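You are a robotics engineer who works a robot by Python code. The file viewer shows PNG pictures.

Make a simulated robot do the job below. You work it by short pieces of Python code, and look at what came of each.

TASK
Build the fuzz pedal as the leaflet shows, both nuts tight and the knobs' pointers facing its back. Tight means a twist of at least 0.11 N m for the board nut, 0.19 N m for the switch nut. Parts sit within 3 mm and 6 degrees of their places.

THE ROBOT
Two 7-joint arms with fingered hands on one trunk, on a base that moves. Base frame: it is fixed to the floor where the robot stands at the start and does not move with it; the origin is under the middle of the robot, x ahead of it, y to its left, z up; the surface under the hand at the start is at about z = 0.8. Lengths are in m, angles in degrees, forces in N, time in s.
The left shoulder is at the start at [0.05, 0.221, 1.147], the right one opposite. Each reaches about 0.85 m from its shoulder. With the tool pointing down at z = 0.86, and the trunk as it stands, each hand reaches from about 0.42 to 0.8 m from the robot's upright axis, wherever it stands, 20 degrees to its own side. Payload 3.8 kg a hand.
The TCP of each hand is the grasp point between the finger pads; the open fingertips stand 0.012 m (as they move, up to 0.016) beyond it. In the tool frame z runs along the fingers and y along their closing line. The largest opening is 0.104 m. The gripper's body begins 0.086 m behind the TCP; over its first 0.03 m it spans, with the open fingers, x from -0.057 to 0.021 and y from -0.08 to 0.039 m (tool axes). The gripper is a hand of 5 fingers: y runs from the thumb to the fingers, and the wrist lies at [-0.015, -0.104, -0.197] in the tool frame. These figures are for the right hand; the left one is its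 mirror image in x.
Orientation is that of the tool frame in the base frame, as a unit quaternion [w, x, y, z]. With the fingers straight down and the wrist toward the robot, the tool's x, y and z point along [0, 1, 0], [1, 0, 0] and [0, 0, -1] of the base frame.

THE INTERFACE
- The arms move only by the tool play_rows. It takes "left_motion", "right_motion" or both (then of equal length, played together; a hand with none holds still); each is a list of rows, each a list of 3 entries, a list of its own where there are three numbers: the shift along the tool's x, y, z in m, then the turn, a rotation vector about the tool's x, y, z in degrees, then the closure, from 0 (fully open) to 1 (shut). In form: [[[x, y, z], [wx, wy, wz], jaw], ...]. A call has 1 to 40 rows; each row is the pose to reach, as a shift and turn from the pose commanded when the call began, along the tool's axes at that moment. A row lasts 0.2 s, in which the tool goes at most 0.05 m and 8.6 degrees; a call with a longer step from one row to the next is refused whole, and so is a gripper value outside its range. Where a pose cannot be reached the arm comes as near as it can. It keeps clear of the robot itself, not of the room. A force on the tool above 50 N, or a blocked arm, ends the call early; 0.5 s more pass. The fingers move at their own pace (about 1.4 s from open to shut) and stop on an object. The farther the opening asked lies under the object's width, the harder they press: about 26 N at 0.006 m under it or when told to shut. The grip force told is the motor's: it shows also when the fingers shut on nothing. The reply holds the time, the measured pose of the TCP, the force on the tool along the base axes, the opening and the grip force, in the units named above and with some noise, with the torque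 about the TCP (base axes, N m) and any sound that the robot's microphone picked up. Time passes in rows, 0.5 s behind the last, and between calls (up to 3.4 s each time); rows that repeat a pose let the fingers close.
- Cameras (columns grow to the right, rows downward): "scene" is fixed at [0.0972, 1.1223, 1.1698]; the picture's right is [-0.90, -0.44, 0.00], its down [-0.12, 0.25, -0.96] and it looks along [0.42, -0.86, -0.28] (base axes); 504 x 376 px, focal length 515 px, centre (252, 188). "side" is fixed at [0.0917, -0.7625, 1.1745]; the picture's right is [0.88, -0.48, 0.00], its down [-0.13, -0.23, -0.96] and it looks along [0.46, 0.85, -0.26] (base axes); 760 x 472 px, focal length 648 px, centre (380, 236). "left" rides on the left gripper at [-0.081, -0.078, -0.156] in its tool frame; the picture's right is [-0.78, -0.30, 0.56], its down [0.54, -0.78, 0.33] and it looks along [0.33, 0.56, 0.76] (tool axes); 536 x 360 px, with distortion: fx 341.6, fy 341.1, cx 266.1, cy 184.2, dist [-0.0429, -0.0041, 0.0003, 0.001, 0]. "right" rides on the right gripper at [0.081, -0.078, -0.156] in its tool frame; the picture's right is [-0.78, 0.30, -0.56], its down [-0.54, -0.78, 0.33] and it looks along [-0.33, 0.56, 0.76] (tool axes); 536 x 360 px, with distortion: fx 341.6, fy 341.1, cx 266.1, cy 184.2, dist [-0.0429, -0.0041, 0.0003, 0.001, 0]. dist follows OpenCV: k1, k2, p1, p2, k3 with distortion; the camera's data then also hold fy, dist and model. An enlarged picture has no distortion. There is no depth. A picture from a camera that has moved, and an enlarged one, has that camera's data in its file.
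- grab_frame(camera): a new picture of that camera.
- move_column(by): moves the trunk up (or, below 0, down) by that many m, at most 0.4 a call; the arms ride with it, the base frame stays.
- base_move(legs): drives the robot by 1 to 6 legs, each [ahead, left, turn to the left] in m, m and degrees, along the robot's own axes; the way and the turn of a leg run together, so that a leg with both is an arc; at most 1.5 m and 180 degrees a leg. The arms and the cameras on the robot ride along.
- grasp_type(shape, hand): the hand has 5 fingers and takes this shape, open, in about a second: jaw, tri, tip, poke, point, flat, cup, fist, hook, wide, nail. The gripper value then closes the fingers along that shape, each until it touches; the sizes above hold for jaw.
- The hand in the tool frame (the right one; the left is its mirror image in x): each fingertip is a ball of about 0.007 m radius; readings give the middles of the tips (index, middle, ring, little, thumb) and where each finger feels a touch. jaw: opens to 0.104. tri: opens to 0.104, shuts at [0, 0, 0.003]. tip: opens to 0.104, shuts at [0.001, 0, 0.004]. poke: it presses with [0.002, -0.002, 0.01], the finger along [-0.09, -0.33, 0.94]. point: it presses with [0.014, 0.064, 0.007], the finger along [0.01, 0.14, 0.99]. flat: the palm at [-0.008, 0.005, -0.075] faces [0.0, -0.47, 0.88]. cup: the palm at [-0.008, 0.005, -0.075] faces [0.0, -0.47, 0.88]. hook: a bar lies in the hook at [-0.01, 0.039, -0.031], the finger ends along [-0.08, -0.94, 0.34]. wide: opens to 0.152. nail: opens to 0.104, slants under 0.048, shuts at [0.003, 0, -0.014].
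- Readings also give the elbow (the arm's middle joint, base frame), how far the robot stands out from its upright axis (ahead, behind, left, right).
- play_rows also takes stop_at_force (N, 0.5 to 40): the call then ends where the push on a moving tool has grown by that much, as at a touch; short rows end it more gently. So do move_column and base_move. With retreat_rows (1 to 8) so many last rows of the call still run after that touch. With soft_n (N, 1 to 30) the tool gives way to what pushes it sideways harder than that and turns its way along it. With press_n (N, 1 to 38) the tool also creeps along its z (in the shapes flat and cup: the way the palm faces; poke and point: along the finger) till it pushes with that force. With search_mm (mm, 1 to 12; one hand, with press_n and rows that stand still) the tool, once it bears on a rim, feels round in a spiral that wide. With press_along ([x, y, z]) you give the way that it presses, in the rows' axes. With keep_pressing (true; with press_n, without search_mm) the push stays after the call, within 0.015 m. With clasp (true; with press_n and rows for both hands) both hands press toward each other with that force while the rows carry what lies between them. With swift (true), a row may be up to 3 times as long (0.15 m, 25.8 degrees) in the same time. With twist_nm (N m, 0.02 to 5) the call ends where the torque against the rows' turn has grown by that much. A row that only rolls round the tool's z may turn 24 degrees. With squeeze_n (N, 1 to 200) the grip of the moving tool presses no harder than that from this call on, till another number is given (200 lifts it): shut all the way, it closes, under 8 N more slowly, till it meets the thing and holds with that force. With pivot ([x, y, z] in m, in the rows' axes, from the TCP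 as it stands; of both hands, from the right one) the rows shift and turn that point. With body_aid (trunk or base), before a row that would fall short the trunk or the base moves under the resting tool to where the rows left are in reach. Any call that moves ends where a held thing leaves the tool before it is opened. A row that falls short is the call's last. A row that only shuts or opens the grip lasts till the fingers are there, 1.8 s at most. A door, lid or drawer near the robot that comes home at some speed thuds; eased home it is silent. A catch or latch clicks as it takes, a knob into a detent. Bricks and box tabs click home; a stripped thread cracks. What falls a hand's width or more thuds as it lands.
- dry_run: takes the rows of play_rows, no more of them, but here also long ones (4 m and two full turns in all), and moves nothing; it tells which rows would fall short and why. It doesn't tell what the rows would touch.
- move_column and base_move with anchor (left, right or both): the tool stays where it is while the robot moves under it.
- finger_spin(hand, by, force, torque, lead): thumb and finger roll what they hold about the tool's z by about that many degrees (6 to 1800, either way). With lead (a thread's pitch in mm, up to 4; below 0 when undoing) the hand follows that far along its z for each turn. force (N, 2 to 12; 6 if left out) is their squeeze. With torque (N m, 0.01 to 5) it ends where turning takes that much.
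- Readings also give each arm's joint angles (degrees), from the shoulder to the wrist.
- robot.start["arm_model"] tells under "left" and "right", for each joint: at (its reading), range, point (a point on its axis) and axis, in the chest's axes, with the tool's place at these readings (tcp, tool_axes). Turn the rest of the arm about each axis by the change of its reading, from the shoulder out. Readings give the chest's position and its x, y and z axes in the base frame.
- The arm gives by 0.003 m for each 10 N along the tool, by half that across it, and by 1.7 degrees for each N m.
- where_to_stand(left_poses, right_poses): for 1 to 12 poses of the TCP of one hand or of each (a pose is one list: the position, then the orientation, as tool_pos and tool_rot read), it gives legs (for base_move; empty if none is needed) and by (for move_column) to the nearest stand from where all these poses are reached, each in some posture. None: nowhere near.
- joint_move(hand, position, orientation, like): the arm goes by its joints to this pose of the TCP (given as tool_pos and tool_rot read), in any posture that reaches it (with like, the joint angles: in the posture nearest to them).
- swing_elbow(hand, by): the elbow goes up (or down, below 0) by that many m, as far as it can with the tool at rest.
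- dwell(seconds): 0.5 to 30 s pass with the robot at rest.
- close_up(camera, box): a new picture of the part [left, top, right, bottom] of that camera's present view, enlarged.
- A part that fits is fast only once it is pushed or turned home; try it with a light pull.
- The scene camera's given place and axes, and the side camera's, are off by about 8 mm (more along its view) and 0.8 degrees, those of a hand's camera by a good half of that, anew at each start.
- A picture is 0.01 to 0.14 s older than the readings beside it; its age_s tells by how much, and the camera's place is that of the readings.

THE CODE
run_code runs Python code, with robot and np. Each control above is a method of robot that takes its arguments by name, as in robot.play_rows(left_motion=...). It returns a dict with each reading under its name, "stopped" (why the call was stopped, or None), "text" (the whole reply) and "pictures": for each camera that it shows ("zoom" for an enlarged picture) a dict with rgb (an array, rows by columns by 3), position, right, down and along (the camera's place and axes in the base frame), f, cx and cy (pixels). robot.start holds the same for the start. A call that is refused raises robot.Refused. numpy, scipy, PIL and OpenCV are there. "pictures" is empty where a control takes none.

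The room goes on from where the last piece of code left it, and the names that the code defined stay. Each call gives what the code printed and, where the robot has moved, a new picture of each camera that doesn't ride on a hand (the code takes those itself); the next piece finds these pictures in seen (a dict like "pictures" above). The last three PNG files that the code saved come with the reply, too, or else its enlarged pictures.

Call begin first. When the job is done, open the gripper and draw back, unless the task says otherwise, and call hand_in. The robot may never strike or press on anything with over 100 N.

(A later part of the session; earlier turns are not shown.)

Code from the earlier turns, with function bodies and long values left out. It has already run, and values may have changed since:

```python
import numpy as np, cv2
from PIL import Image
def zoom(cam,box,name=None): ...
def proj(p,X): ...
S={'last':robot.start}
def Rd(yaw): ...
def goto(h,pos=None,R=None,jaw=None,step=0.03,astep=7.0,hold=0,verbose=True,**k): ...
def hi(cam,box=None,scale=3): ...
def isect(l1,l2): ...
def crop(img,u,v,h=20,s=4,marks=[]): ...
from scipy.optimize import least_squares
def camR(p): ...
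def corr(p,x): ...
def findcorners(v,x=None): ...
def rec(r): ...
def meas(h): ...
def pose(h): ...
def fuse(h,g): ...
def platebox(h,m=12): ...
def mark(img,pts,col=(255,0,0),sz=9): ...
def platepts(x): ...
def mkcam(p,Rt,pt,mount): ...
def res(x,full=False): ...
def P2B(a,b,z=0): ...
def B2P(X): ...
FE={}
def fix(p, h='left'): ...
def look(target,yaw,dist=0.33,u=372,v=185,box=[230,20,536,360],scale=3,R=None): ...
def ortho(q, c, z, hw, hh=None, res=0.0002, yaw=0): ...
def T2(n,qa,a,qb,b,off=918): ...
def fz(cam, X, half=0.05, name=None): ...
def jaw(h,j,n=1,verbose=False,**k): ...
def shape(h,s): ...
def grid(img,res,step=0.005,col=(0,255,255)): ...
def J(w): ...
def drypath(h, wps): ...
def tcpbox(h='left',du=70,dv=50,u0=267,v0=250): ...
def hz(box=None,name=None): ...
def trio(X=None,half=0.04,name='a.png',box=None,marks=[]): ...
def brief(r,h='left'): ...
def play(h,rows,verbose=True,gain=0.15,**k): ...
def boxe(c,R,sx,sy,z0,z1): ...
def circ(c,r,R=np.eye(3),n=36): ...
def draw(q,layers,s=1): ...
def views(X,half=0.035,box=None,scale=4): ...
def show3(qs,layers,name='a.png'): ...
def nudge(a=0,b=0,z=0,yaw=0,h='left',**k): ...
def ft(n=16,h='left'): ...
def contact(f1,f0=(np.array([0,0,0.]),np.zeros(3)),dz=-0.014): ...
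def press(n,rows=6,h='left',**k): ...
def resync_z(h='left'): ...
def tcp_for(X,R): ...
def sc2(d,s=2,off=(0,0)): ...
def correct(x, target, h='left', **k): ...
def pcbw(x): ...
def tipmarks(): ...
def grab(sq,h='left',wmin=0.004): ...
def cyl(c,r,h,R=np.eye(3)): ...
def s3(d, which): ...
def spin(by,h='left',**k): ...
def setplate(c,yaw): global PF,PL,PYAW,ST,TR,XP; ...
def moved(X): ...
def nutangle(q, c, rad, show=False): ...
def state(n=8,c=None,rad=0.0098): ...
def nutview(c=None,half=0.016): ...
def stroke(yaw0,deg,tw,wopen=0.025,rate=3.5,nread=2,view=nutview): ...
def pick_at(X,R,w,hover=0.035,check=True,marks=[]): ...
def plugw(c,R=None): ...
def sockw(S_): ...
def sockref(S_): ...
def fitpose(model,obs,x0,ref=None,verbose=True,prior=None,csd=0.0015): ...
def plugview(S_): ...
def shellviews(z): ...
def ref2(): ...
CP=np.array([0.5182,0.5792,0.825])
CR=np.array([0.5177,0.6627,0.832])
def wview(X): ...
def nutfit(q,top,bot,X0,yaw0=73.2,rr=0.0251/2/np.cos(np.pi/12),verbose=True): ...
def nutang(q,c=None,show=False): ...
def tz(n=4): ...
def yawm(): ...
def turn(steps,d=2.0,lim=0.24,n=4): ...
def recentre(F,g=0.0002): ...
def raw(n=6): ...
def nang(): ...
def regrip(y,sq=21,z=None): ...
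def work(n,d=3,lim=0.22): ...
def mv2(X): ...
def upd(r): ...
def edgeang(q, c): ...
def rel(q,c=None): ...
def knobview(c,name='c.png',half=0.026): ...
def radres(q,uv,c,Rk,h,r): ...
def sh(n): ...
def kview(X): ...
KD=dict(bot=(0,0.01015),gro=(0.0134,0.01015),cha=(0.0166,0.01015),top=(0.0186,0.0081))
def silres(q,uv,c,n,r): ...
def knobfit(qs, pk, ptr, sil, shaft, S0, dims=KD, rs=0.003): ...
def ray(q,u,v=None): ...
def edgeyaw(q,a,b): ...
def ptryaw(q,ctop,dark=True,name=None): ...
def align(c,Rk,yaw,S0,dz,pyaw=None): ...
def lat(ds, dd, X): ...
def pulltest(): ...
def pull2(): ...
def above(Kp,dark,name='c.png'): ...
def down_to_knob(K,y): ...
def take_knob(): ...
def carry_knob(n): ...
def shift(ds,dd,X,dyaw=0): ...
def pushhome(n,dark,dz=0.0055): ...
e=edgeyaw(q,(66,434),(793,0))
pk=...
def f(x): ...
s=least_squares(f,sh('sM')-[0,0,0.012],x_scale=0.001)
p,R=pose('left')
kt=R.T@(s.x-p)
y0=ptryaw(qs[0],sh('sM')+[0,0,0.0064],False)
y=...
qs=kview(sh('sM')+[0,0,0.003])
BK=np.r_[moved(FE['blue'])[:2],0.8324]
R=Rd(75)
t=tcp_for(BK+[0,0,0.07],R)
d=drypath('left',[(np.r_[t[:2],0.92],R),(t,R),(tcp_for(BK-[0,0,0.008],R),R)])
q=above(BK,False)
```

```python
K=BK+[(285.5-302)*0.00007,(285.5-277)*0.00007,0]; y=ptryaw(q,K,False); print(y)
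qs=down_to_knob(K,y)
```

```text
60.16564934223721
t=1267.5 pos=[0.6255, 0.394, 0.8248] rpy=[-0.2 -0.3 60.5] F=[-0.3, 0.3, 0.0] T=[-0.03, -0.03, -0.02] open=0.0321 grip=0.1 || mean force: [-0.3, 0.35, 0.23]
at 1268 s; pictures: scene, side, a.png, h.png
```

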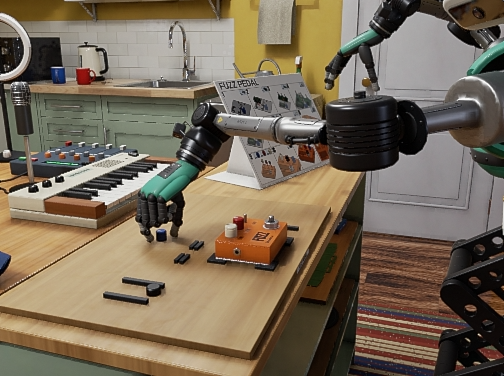

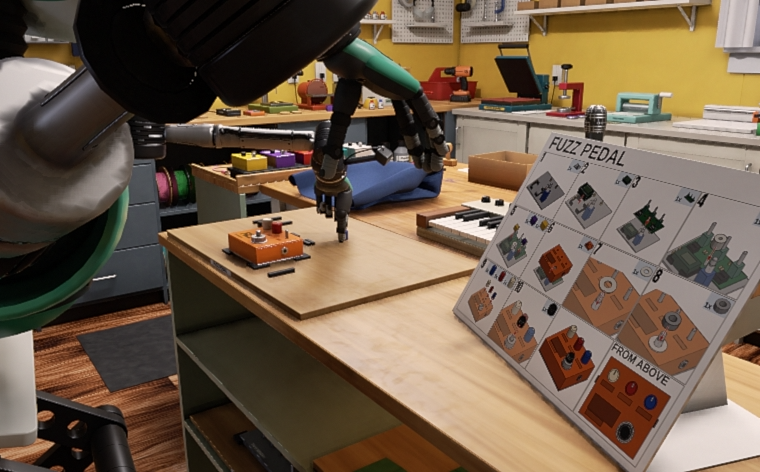

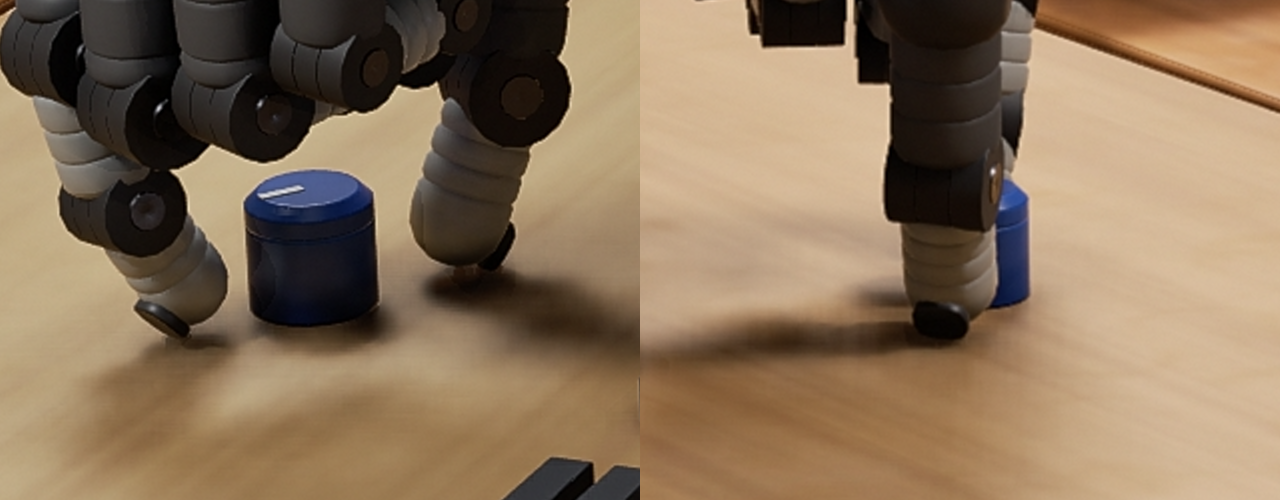

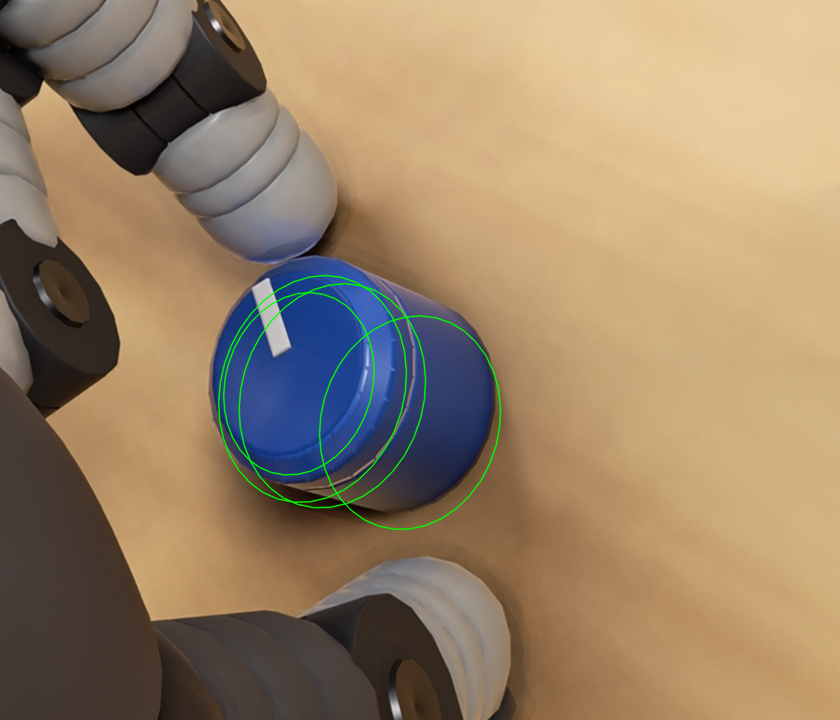

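```python
def intool(q,pk,X0,dims=KD):
    def f(x): return np.array([radres(q,u,x,np.eye(3),*dims[k]) for k,L in pk.items() for u in L])*1000
    s=least_squares(f,X0,x_scale=0.001); p,R=pose('left'); kt=R.T@(s.x-p); print('in tool',kt,'rms',s.fun.std()); return kt
pk=dict(bot=[(470,325),(488,355),(495,392),(489,432),(468,470),(438,497),(402,510)],gro=[(390,288),(408,320),(415,360),(411,395),(398,430),(376,460),(345,480)],
 cha=[(312,255),(340,258),(365,276),(385,308),(395,348),(392,392),(374,434),(342,467),(305,481),(255,475),(222,440),(209,390),(215,342)])
kt=intool(qs[0],pk,np.r_[K[:2],0.8138]); p,R=pose('left')
d=R@(kt-np.array([0.0006,-0.0006,0.0138])); print(d)
goto('left',p+d,step=0.001,hold=2,gain=0)
qs=kview(np.r_[K[:2],0.823]); p,R=pose('left')
c=p+R@np.array([0.0006,-0.0006,0.0138]); L=sum([circ(c+[0,0,h],r_) for h,r_ in KD.values()],[])
Image.fromarray(draw(qs[0],[(L,(0,255,0))],1)).save('h.png')
```

```text
in tool [-0.0004  0.0004  0.0117] rms 0.13150599264082494
[0.0013 0.0004 0.0021]
t=1268.6 pos=[0.6273, 0.3962, 0.8283] rpy=[-0.2 -0.3 60.5] F=[0.3, 0.3, 0.4] T=[-0.06, -0.03, 0.02] open=0.0321 grip=0.0 || mean force: [0.26, 0.35, 0.46]
at 1269 s; pictures: scene, side, a.png, h.png
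```

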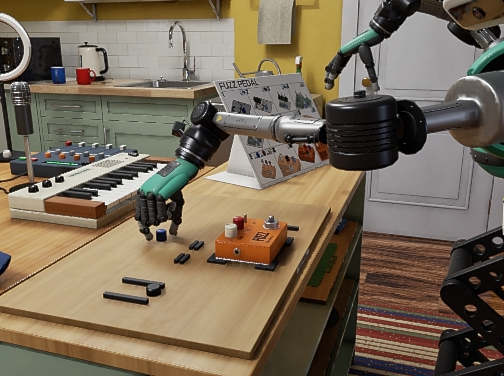

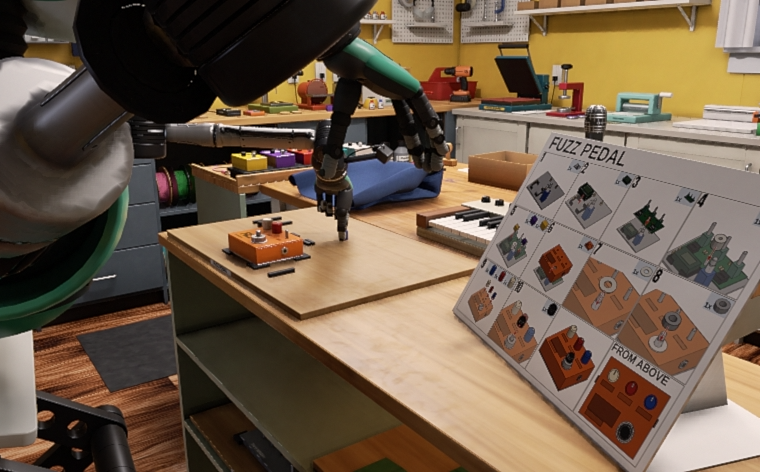

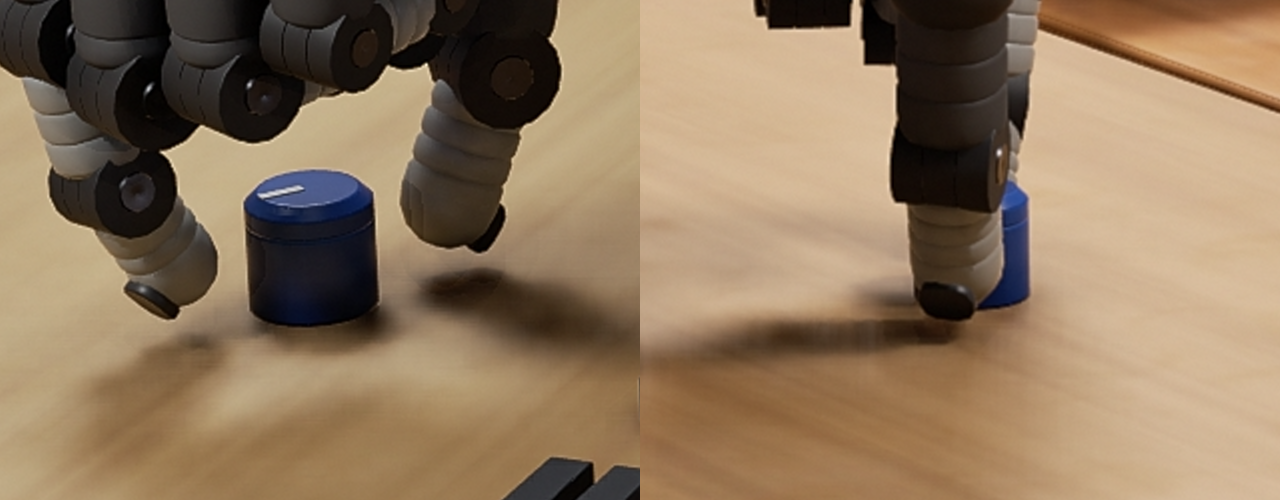

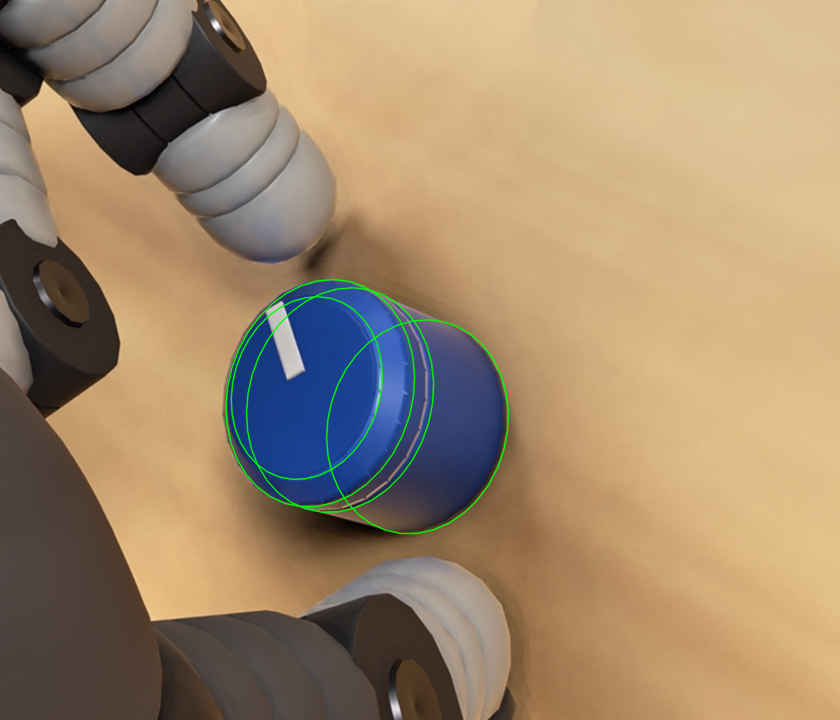

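```python
take_knob(); qs=carry_knob('sR')
```

```text
t=1270.6 pos=[0.6272, 0.3961, 0.8282] rpy=[-0.2 -0.3 60.5] F=[0.3, 0.2, 0.3] T=[0.0, -0.01, -0.01] open=0.0145 grip=4.7 || mean force: [0.06, 0.07, 0.02] | touch: [[-0.001, 0.0084, 0.0038], -, -, -, [-0.0007, -0.0118, 0.0031]]
Traceback (most recent call last):
  File "code178", line 1, in <module>
    take_knob(); qs=carry_knob('sR')
    ~~~~~~~~~^^
  File "code168", line 3, in take_knob
    assert r['left_opening']>0.015 and not r['stopped']
           ^^^^^^^^^^^^^^^^^^^^^^^^^^^^^^^^^^^^^^^^^^^^
AssertionError
at 1271 s; pictures: scene, side
```

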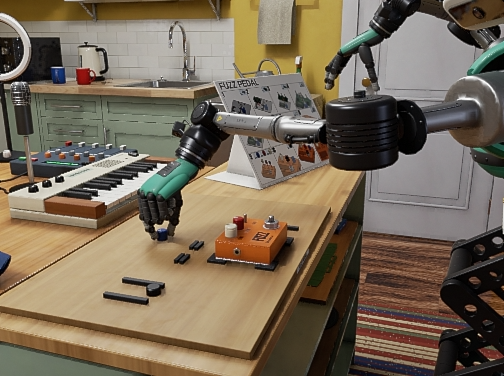

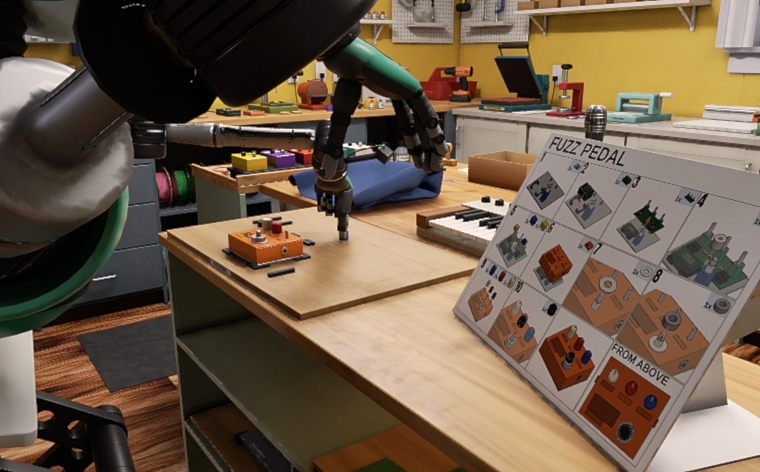

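```python
r=nudge(z=0.012,step=0.003,hold=2)
t=r.get('left_touch'); assert t and t[0] and t[4] and t[0][1]-t[4][1]>0.018
r=jaw('left',J(0.010),2,verbose=True,squeeze_n=7)
t=r.get('left_touch'); assert t and t[0] and t[4] and t[0][1]-t[4][1]>0.018
qs=carry_knob('sR')
```

```text
t=1271.9 pos=[0.6272, 0.395, 0.8406] rpy=[-0.2 -0.3 60.5] F=[-0.6, 0.3, 0.2] T=[0.02, 0.02, 0.01] open=0.0145 grip=4.4 || mean force: [0.24, -0.28, 0.16] | touch: [[-0.0009, 0.0074, 0.0032], -, -, -, [-0.0008, -0.0119, 0.0029]]
t=1272.8 pos=[0.6271, 0.395, 0.8403] rpy=[-0.2 -0.3 60.5] F=[0.1, 0.6, 0.1] T=[-0.01, 0.01, 0.01] open=0.0142 grip=2.7 || mean force: [-0.12, -0.13, 0.21] | touch: [[-0.0008, 0.0083, 0.0038], -, -, -, [-0.0015, -0.0116, 0.0021]]
t=1278.8 pos=[0.4842, 0.333, 0.9157] rpy=[-0.2 -0.1  7.9] F=[0.0, 0.3, -0.6] T=[-0.03, 0.0, -0.01] open=0.0135 grip=3.3 || mean force: [0.07, -0.21, 0.08] | touch: [[-0.0011, 0.0078, 0.0053], -, -, -, [-0.0013, -0.0114, 0.0029]]
t=1281.2 pos=[0.4849, 0.3349, 0.8844] rpy=[-0.2 -0.1  7.9] F=[0.1, 0.3, -0.2] T=[-0.03, -0.02, -0.02] open=0.0135 grip=2.9 || mean force: [0.11, -0.11, 0.3] | touch: [[-0.0019, 0.0078, 0.0046], -, -, -, [-0.0007, -0.0117, 0.0031]]
at 1281 s; pictures: scene, side, h.png, a.png
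```

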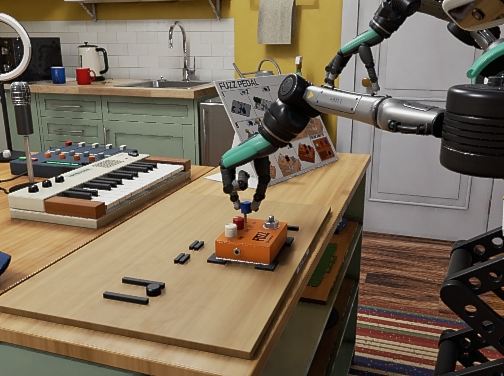

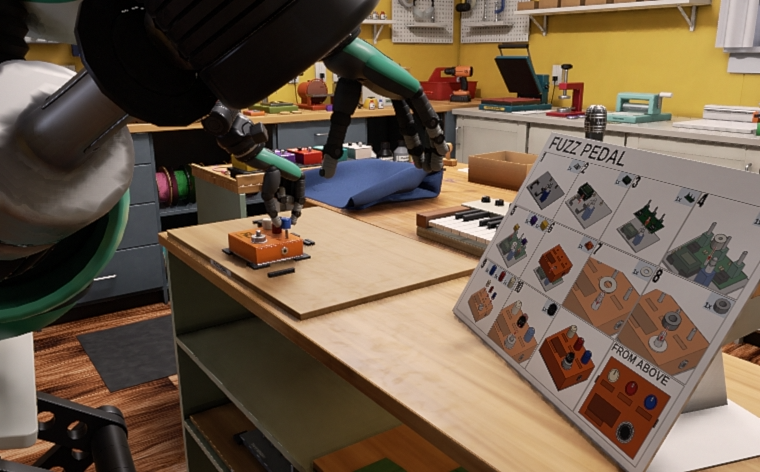

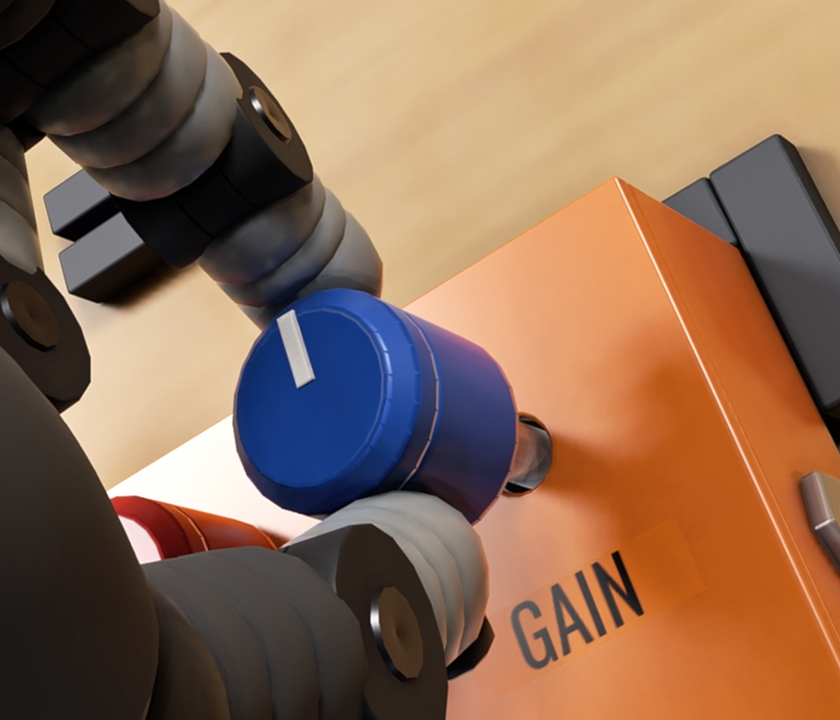

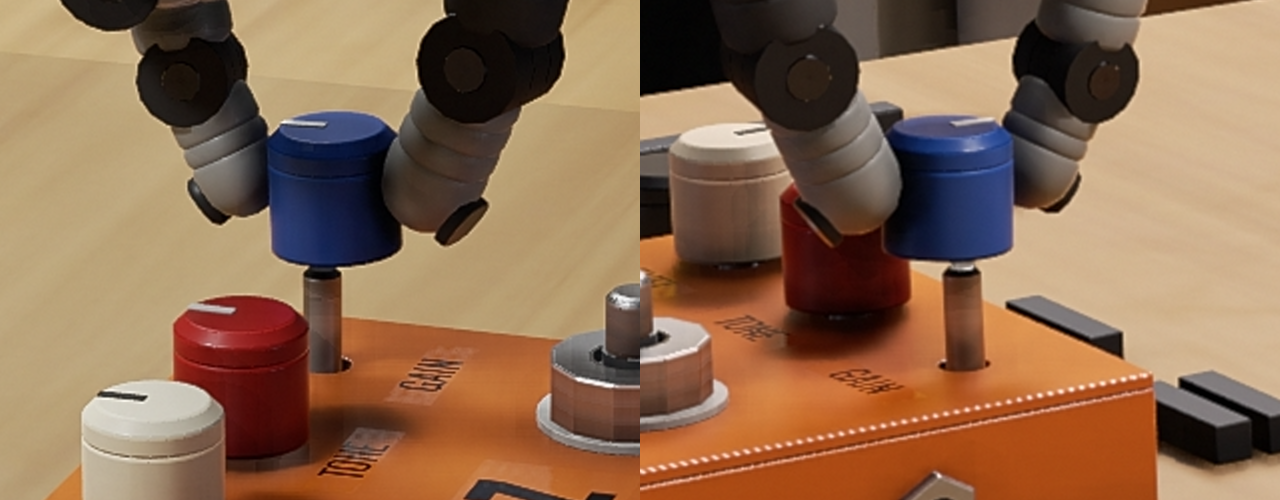

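```python
pk=dict(bot=[(496,362),(512,392),(518,428),(511,465),(493,500),(478,520)],gro=[(413,320),(431,352),(438,390),(436,422),(424,456),(408,480)],
 cha=[(332,288),(360,292),(388,310),(408,342),(418,380),(415,425),(398,465),(305,515),(268,501),(243,468),(233,422),(239,378)],top=[(385,350),(389,385),(382,425),(360,462)])
c,Rk,yaw=knobfit(qs,pk,[(276,318),(294,309),(315,379),(298,388)],{1:[(272,402,243),(268,396,140)],2:[(884,1013,240),(886,1012,140)]},{1:[(303,341,290),(305,342,355)],2:[(942,981,285),(945,985,355)]},sh('sR'))
y=ptryaw(qs[0],c+Rk[:,2]*0.0186,False); e=edgeyaw(qs[0],(108,490),(615,178)); print(y,e)
r=align(c,Rk,y,sh('sR'),0.002,pyaw=e)
qs=kview(sh('sR')+[0,0,0.003])
```

```text
bottom - shaft top mm [-2.14 -0.94  4.36] tilt [-0.86  1.61] pointer 7.445265154872924 cam [ 0.1 -1.   0.  -0.1 -0.2] rms 0.88
6.257385291451069 7.937917242471656
t=1282.4 pos=[0.4853, 0.3361, 0.8818] rpy=[ 0.8 -1.6  9.6] F=[-0.6, 0.5, 0.0] T=[0.01, 0.0, 0.01] open=0.0135 grip=3.2 || mean force: [0.15, -0.08, -0.31] | touch: [[-0.0014, 0.0084, 0.005], -, -, -, [-0.0013, -0.0118, 0.0026]]
at 1282 s; pictures: scene, side, h.png, a.png
```

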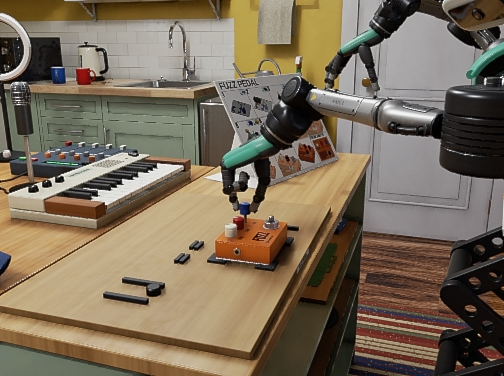

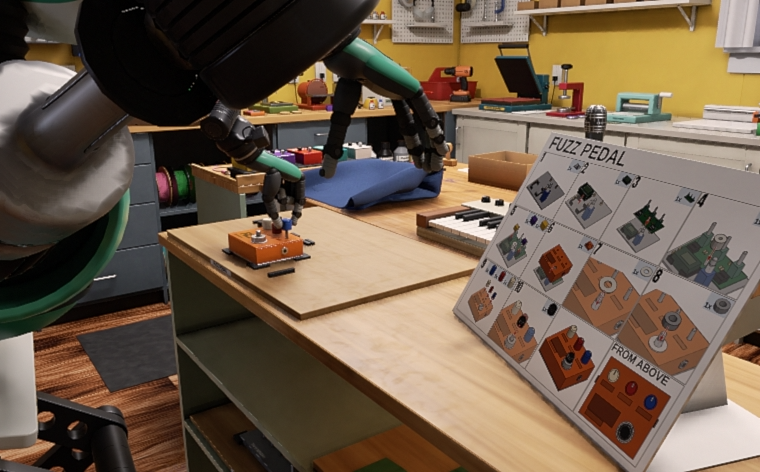

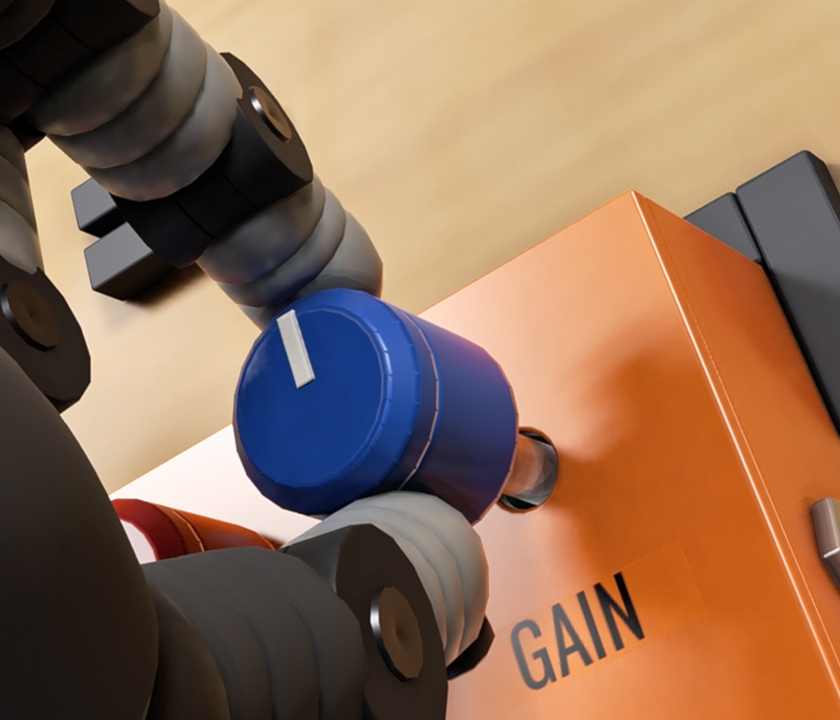

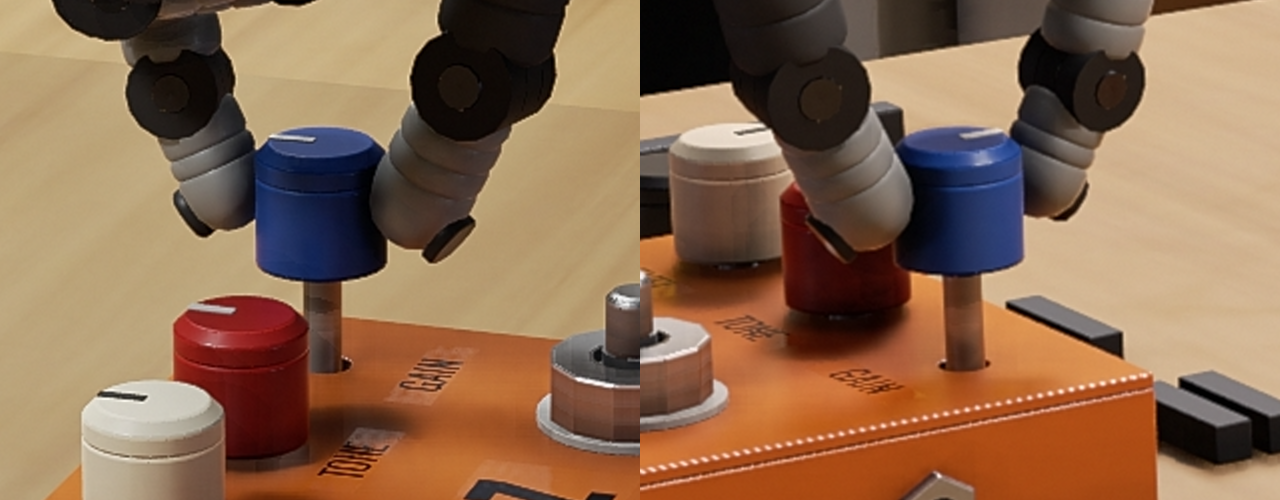

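```python
print('pointer',ptryaw(qs[0],sh('sR')+[0,0,0.0206],False),edgeyaw(qs[0],(108,494),(632,191)))
r=nudge(z=-0.0125,step=0.0006,stop_at_force=2.2,hold=1)
r=jaw('left',J(0.008),3,squeeze_n=11,verbose=True)
qs=kview(sh('sR')+[0,0,0.003]); print('pointer',ptryaw(qs[0],sh('sR')+[0,0,0.008],False,'c.png'))
```

```text
pointer 8.956965938424112 7.781805347370664
t=1287.0 pos=[0.4869, 0.3352, 0.8702] rpy=[ 0.8 -1.6  9.6] F=[0.2, -0.8, 0.1] T=[-0.02, -0.03, 0.03] open=0.0132 grip=2.9 || touch: [[-0.0012, 0.0085, 0.0047], -, -, -, [-0.0007, -0.0125, 0.0026]]
t=1287.8 pos=[0.4868, 0.3353, 0.8701] rpy=[ 0.8 -1.6  9.6] F=[0.4, 0.3, -0.5] T=[-0.03, -0.03, 0.02] open=0.0141 grip=5.2 || mean force: [0.58, 0.18, -0.27] | touch: [[-0.0016, 0.008, 0.0037], -, -, -, [-0.0013, -0.0125, 0.003]]
pointer 9.19705534822036
at 1288 s; pictures: scene, side, h.png, a.png, c.png
```

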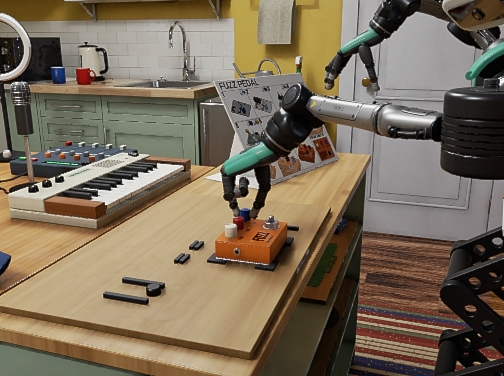

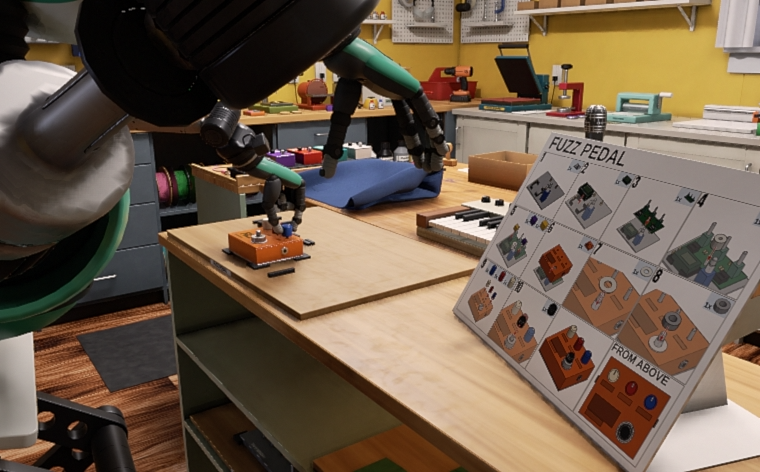

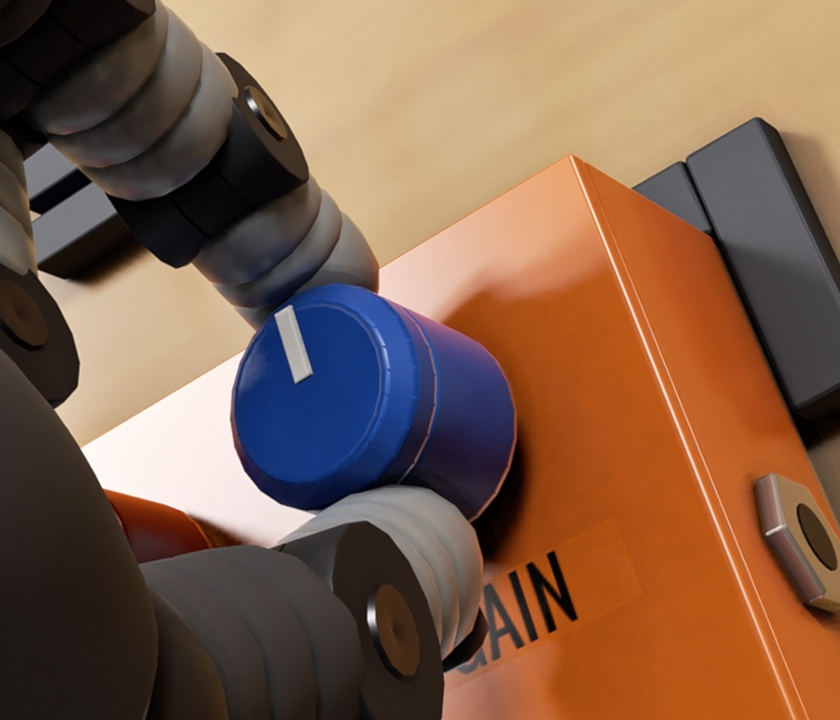

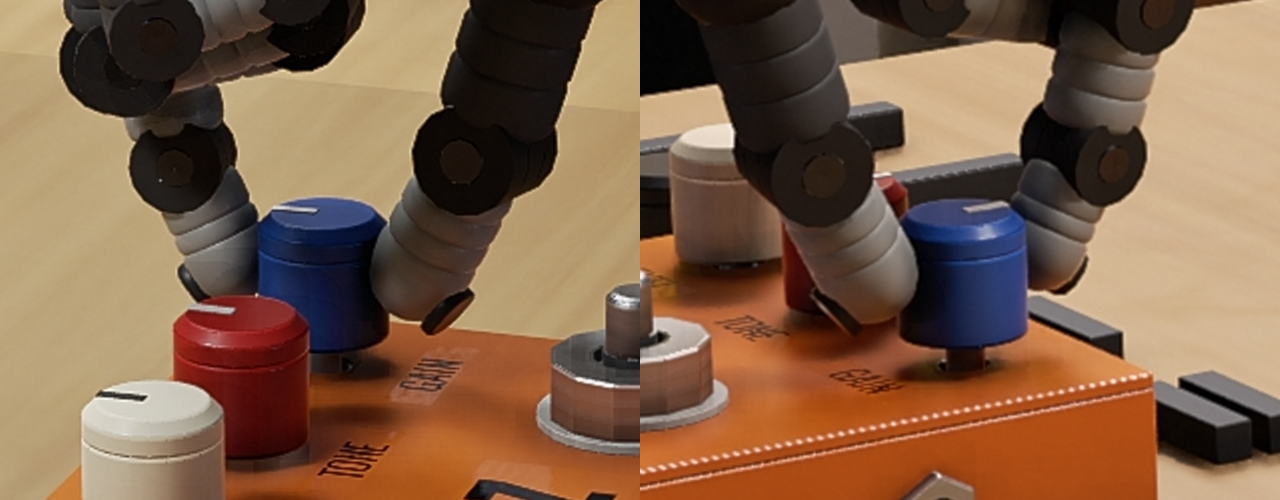

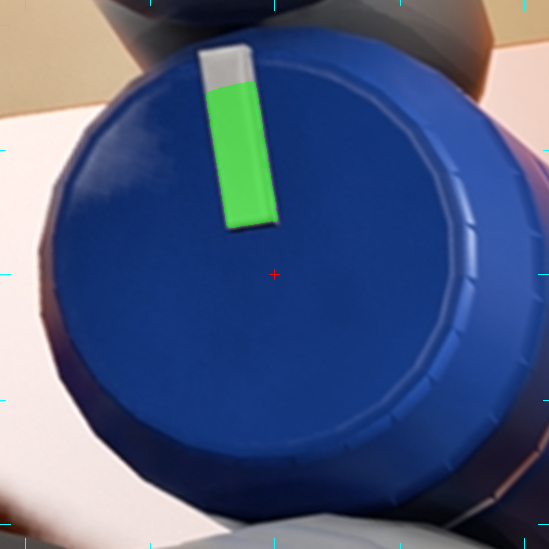

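```python
nudge(yaw=-0.7,z=-0.002,step=0.0005,verbose=False)
qs=pushhome('sR',False,dz=0.006)
```

```text
SOUND 1294.1 ['heard: snap']
t=1294.1 pos=[0.4863, 0.3368, 0.8642] rpy=[ 0.6 -1.9  9.3] F=[-0.4, 1.7, 5.8] T=[-0.01, -0.01, 0.06] open=0.0151 grip=11.1 || touch: [[-0.0032, 0.0079, 0.0042], -, -, -, [-0.0022, -0.0125, 0.0017]] | heard: snap
  pull 0.8623 [-2.75, 2.34, 2.82] 7.8
  pull 0.8623 [-1.14, 2.01, 1.22] 7.8
  pull 0.8625 [-2.01, 2.68, 0.32] 8.1
  pull 0.8625 [-2.02, 2.57, 0.52] 8.1
  pull 0.8628 [-2.39, 3.36, -0.25] 8.4
pointer 9.036270891602266
at 1306 s; pictures: scene, side, h.png, a.png
```

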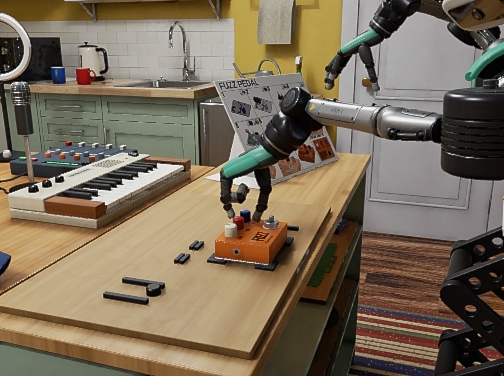

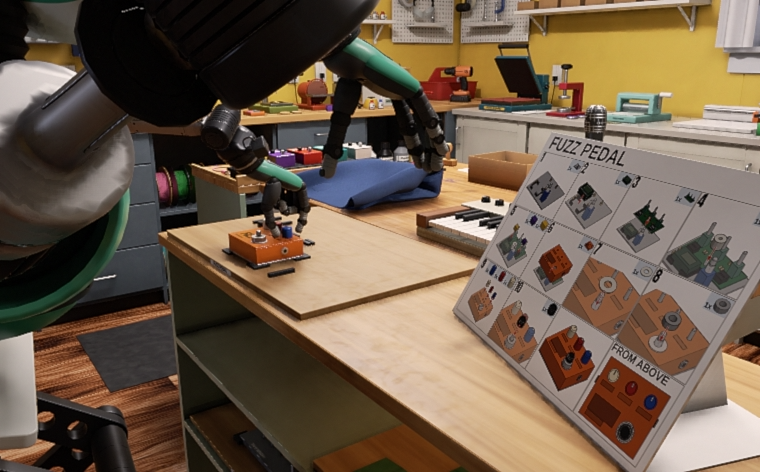

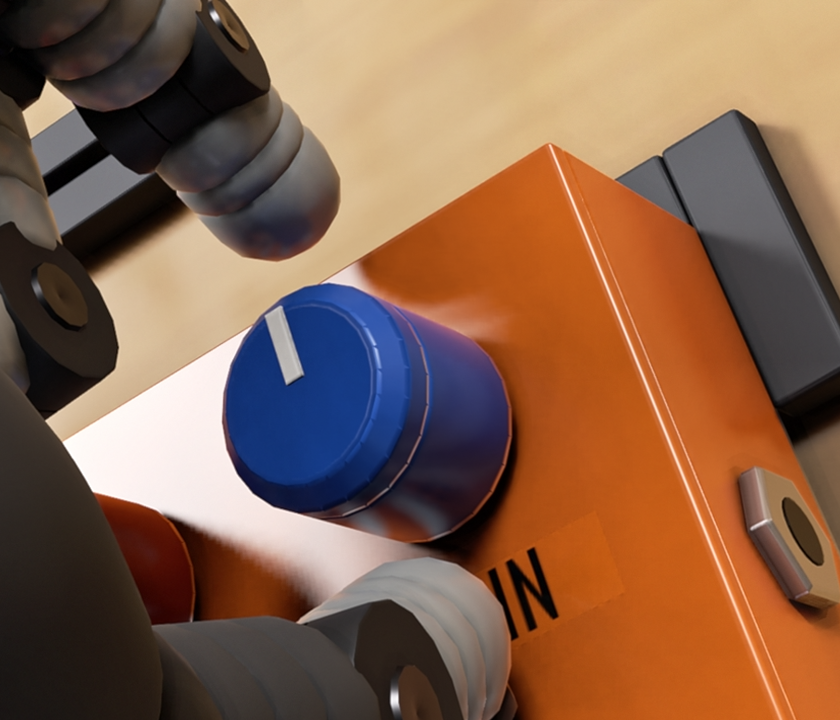

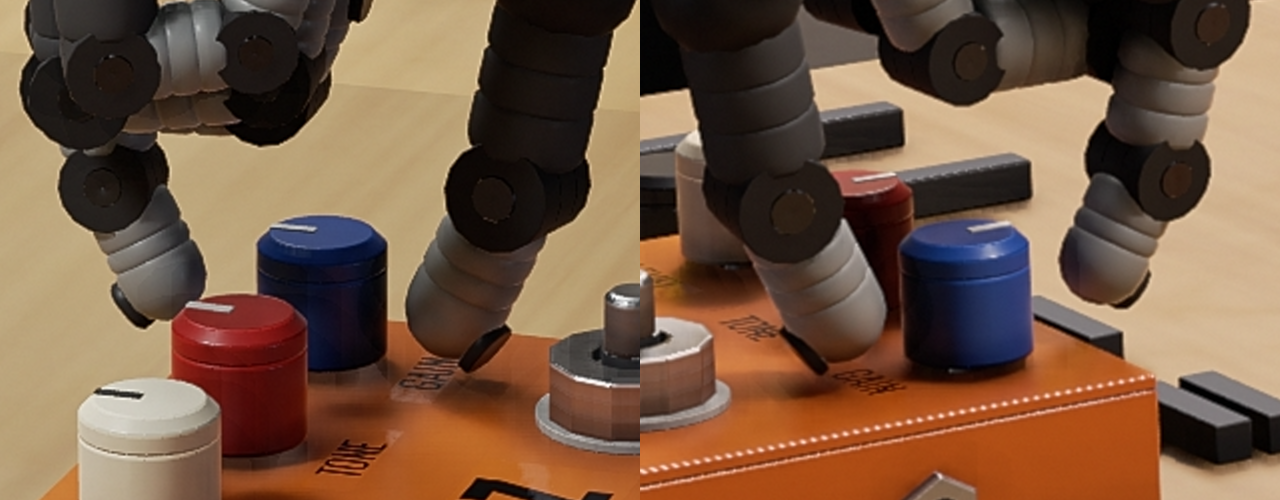

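```python
print('pedal',edgeyaw(qs[0],(63,441),(548,143)))
p,R=pose('left'); goto('left',p+[-0.0004,0.0006,0.001],step=0.001,hold=1,gain=0,verbose=False)
pull2()
a=fz('side',sh('sR')+[0,0,0.003],0.03); Image.fromarray(draw(a,[],2)[222:722,440:1080]).save('a.png')
r=nudge(z=0.05,step=0.005,verbose=False)
CP2=np.r_[(np.array(CP)[:2]+(np.array([0.5127,0.6544])-np.array(CR)[:2])*[0.75,1]),0.825]; print(CP2)
R=Rd(8); t=tcp_for(CP2+[0,0,0.07],R)
d=drypath('left',[(np.r_[t[:2],0.92],R),(t,R),(tcp_for(CP2-[0,0,0.025],R),R)]); print(d); assert d.startswith('every')
r=goto('left',np.r_[t[:2],0.92],R,jaw=J(0.036),step=0.02,astep=4,verbose=False)
r=goto('left',t,R,step=0.008,hold=3)
uv=proj(fix(hi('left',[0,0,536,360],1)),CP2)
q=fix(zoom('left',[uv[0]-66,uv[1]-44,uv[0]+66,uv[1]+44])); Image.fromarray(grid(ortho(q,CP2,CP2[2],0.035,0.035,0.0001,0),0.0001)).save('c.png')
a=fz('scene',CP2,0.03); Image.fromarray(draw(a,[],2)).save('b.png')
```

```text
pedal 7.660388396706537
  pull 0.865 [-2.02, 0.84, 0.29] 8.3
  pull 0.8669 [-0.49, 1.04, -2.22] 7.8
[0.5144 0.5709 0.825 ]
every row is in reach
t=1319.5 pos=[0.5141, 0.5724, 0.8972] rpy=[0.  0.2 8.2] F=[-0.3, -0.1, 0.2] T=[-0.01, -0.03, -0.03] open=0.0356 grip=0.0 || mean force: [0.12, -0.23, -0.22]
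at 1320 s; pictures: scene, side, a.png, c.png, b.png
```

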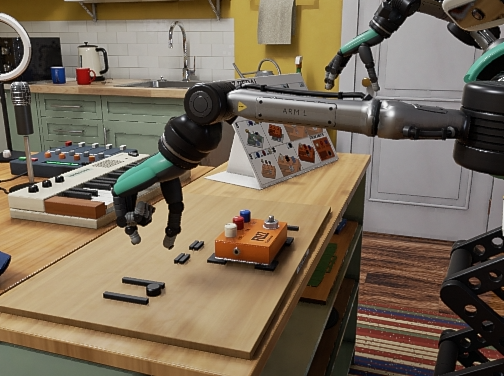

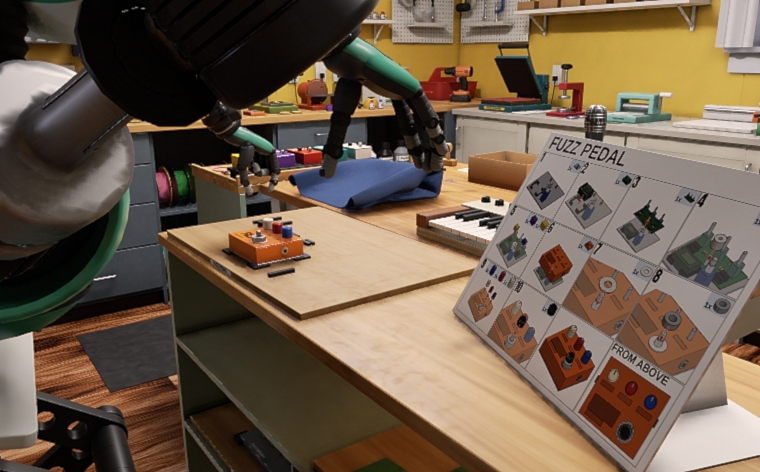

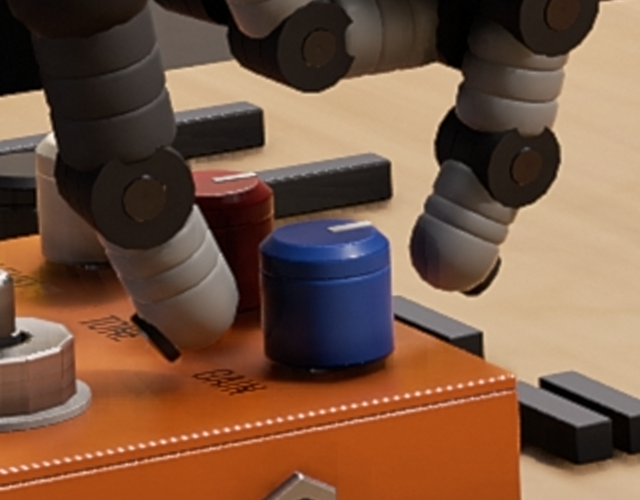

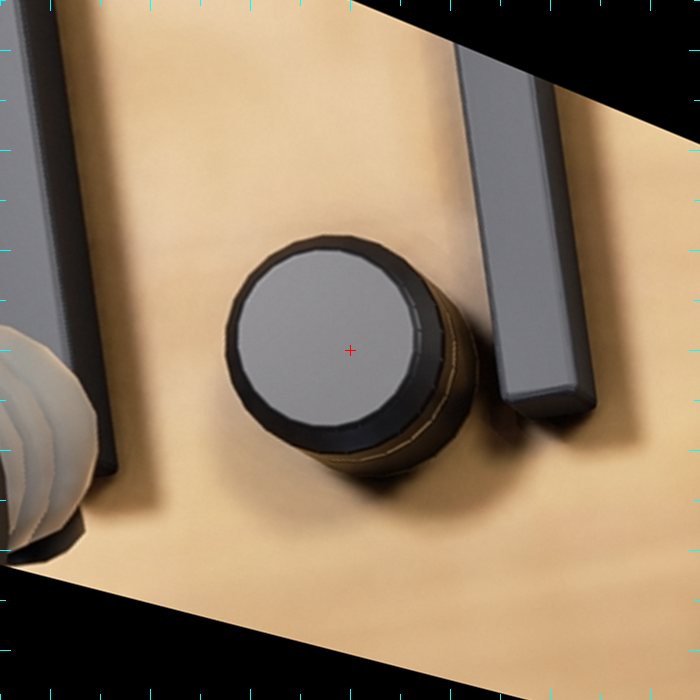

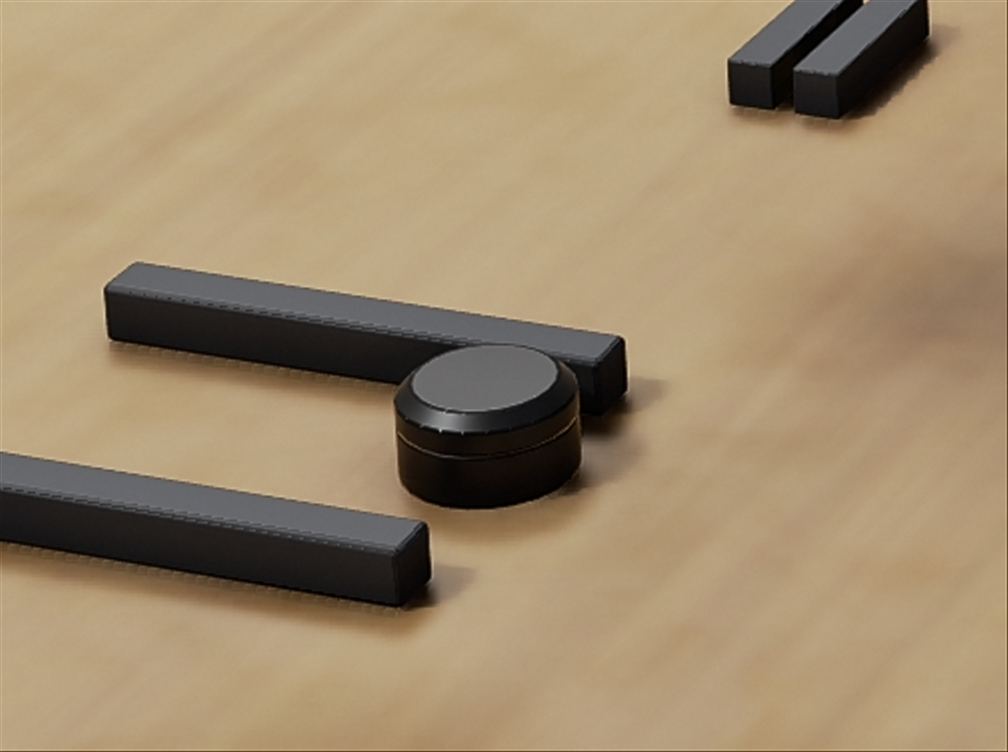

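```python
CP3=CP2+[0.0008,0.002,0]
r=shape('left','nail'); r=jaw('left',J(0.033),5,verbose=True,squeeze_n=5); print(r['left_fingertips'])
R=Rd(8); NC=np.array([-0.003,-0.0008,0]); t=np.r_[CP3[:2],0.8056]-R@NC
r=goto('left',t+[0,0,0.03],R,step=0.008,hold=2)
r=goto('left',t+[0,0,0.004],R,step=0.002,hold=2,stop_at_force=2)
qs=wview(np.r_[CP3[:2],0.822])
```

```text
t=1323.3 pos=[0.5141, 0.5724, 0.8973] rpy=[0.  0.2 8.2] F=[-0.7, 0.6, 0.2] T=[0.01, 0.0, 0.02] open=0.0326 grip=0.0 || mean force: [-0.13, -0.15, 0.09]
[[-0.0024, 0.0236, -0.0126], [0.0091, -0.0049, -0.0486], [0.0245, -0.0072, -0.0546], [0.0366, -0.0075, -0.0618], [-0.0017, -0.0242, -0.0142]]
t=1325.4 pos=[0.5142, 0.576, 0.8348] rpy=[0.  0.2 8.1] F=[1.8, 0.0, -0.2] T=[0.01, -0.03, 0.02] open=0.0326 grip=0.2 || mean force: [0.13, -0.09, -0.41]
t=1328.6 pos=[0.5147, 0.5747, 0.8085] rpy=[-0.1  0.1  8.2] F=[0.9, -1.3, -0.3] T=[-0.01, 0.04, -0.02] open=0.0326 grip=0.0 || mean force: [0.04, 0.17, -0.05]
at 1329 s; pictures: scene, side, h.png, a.png
```

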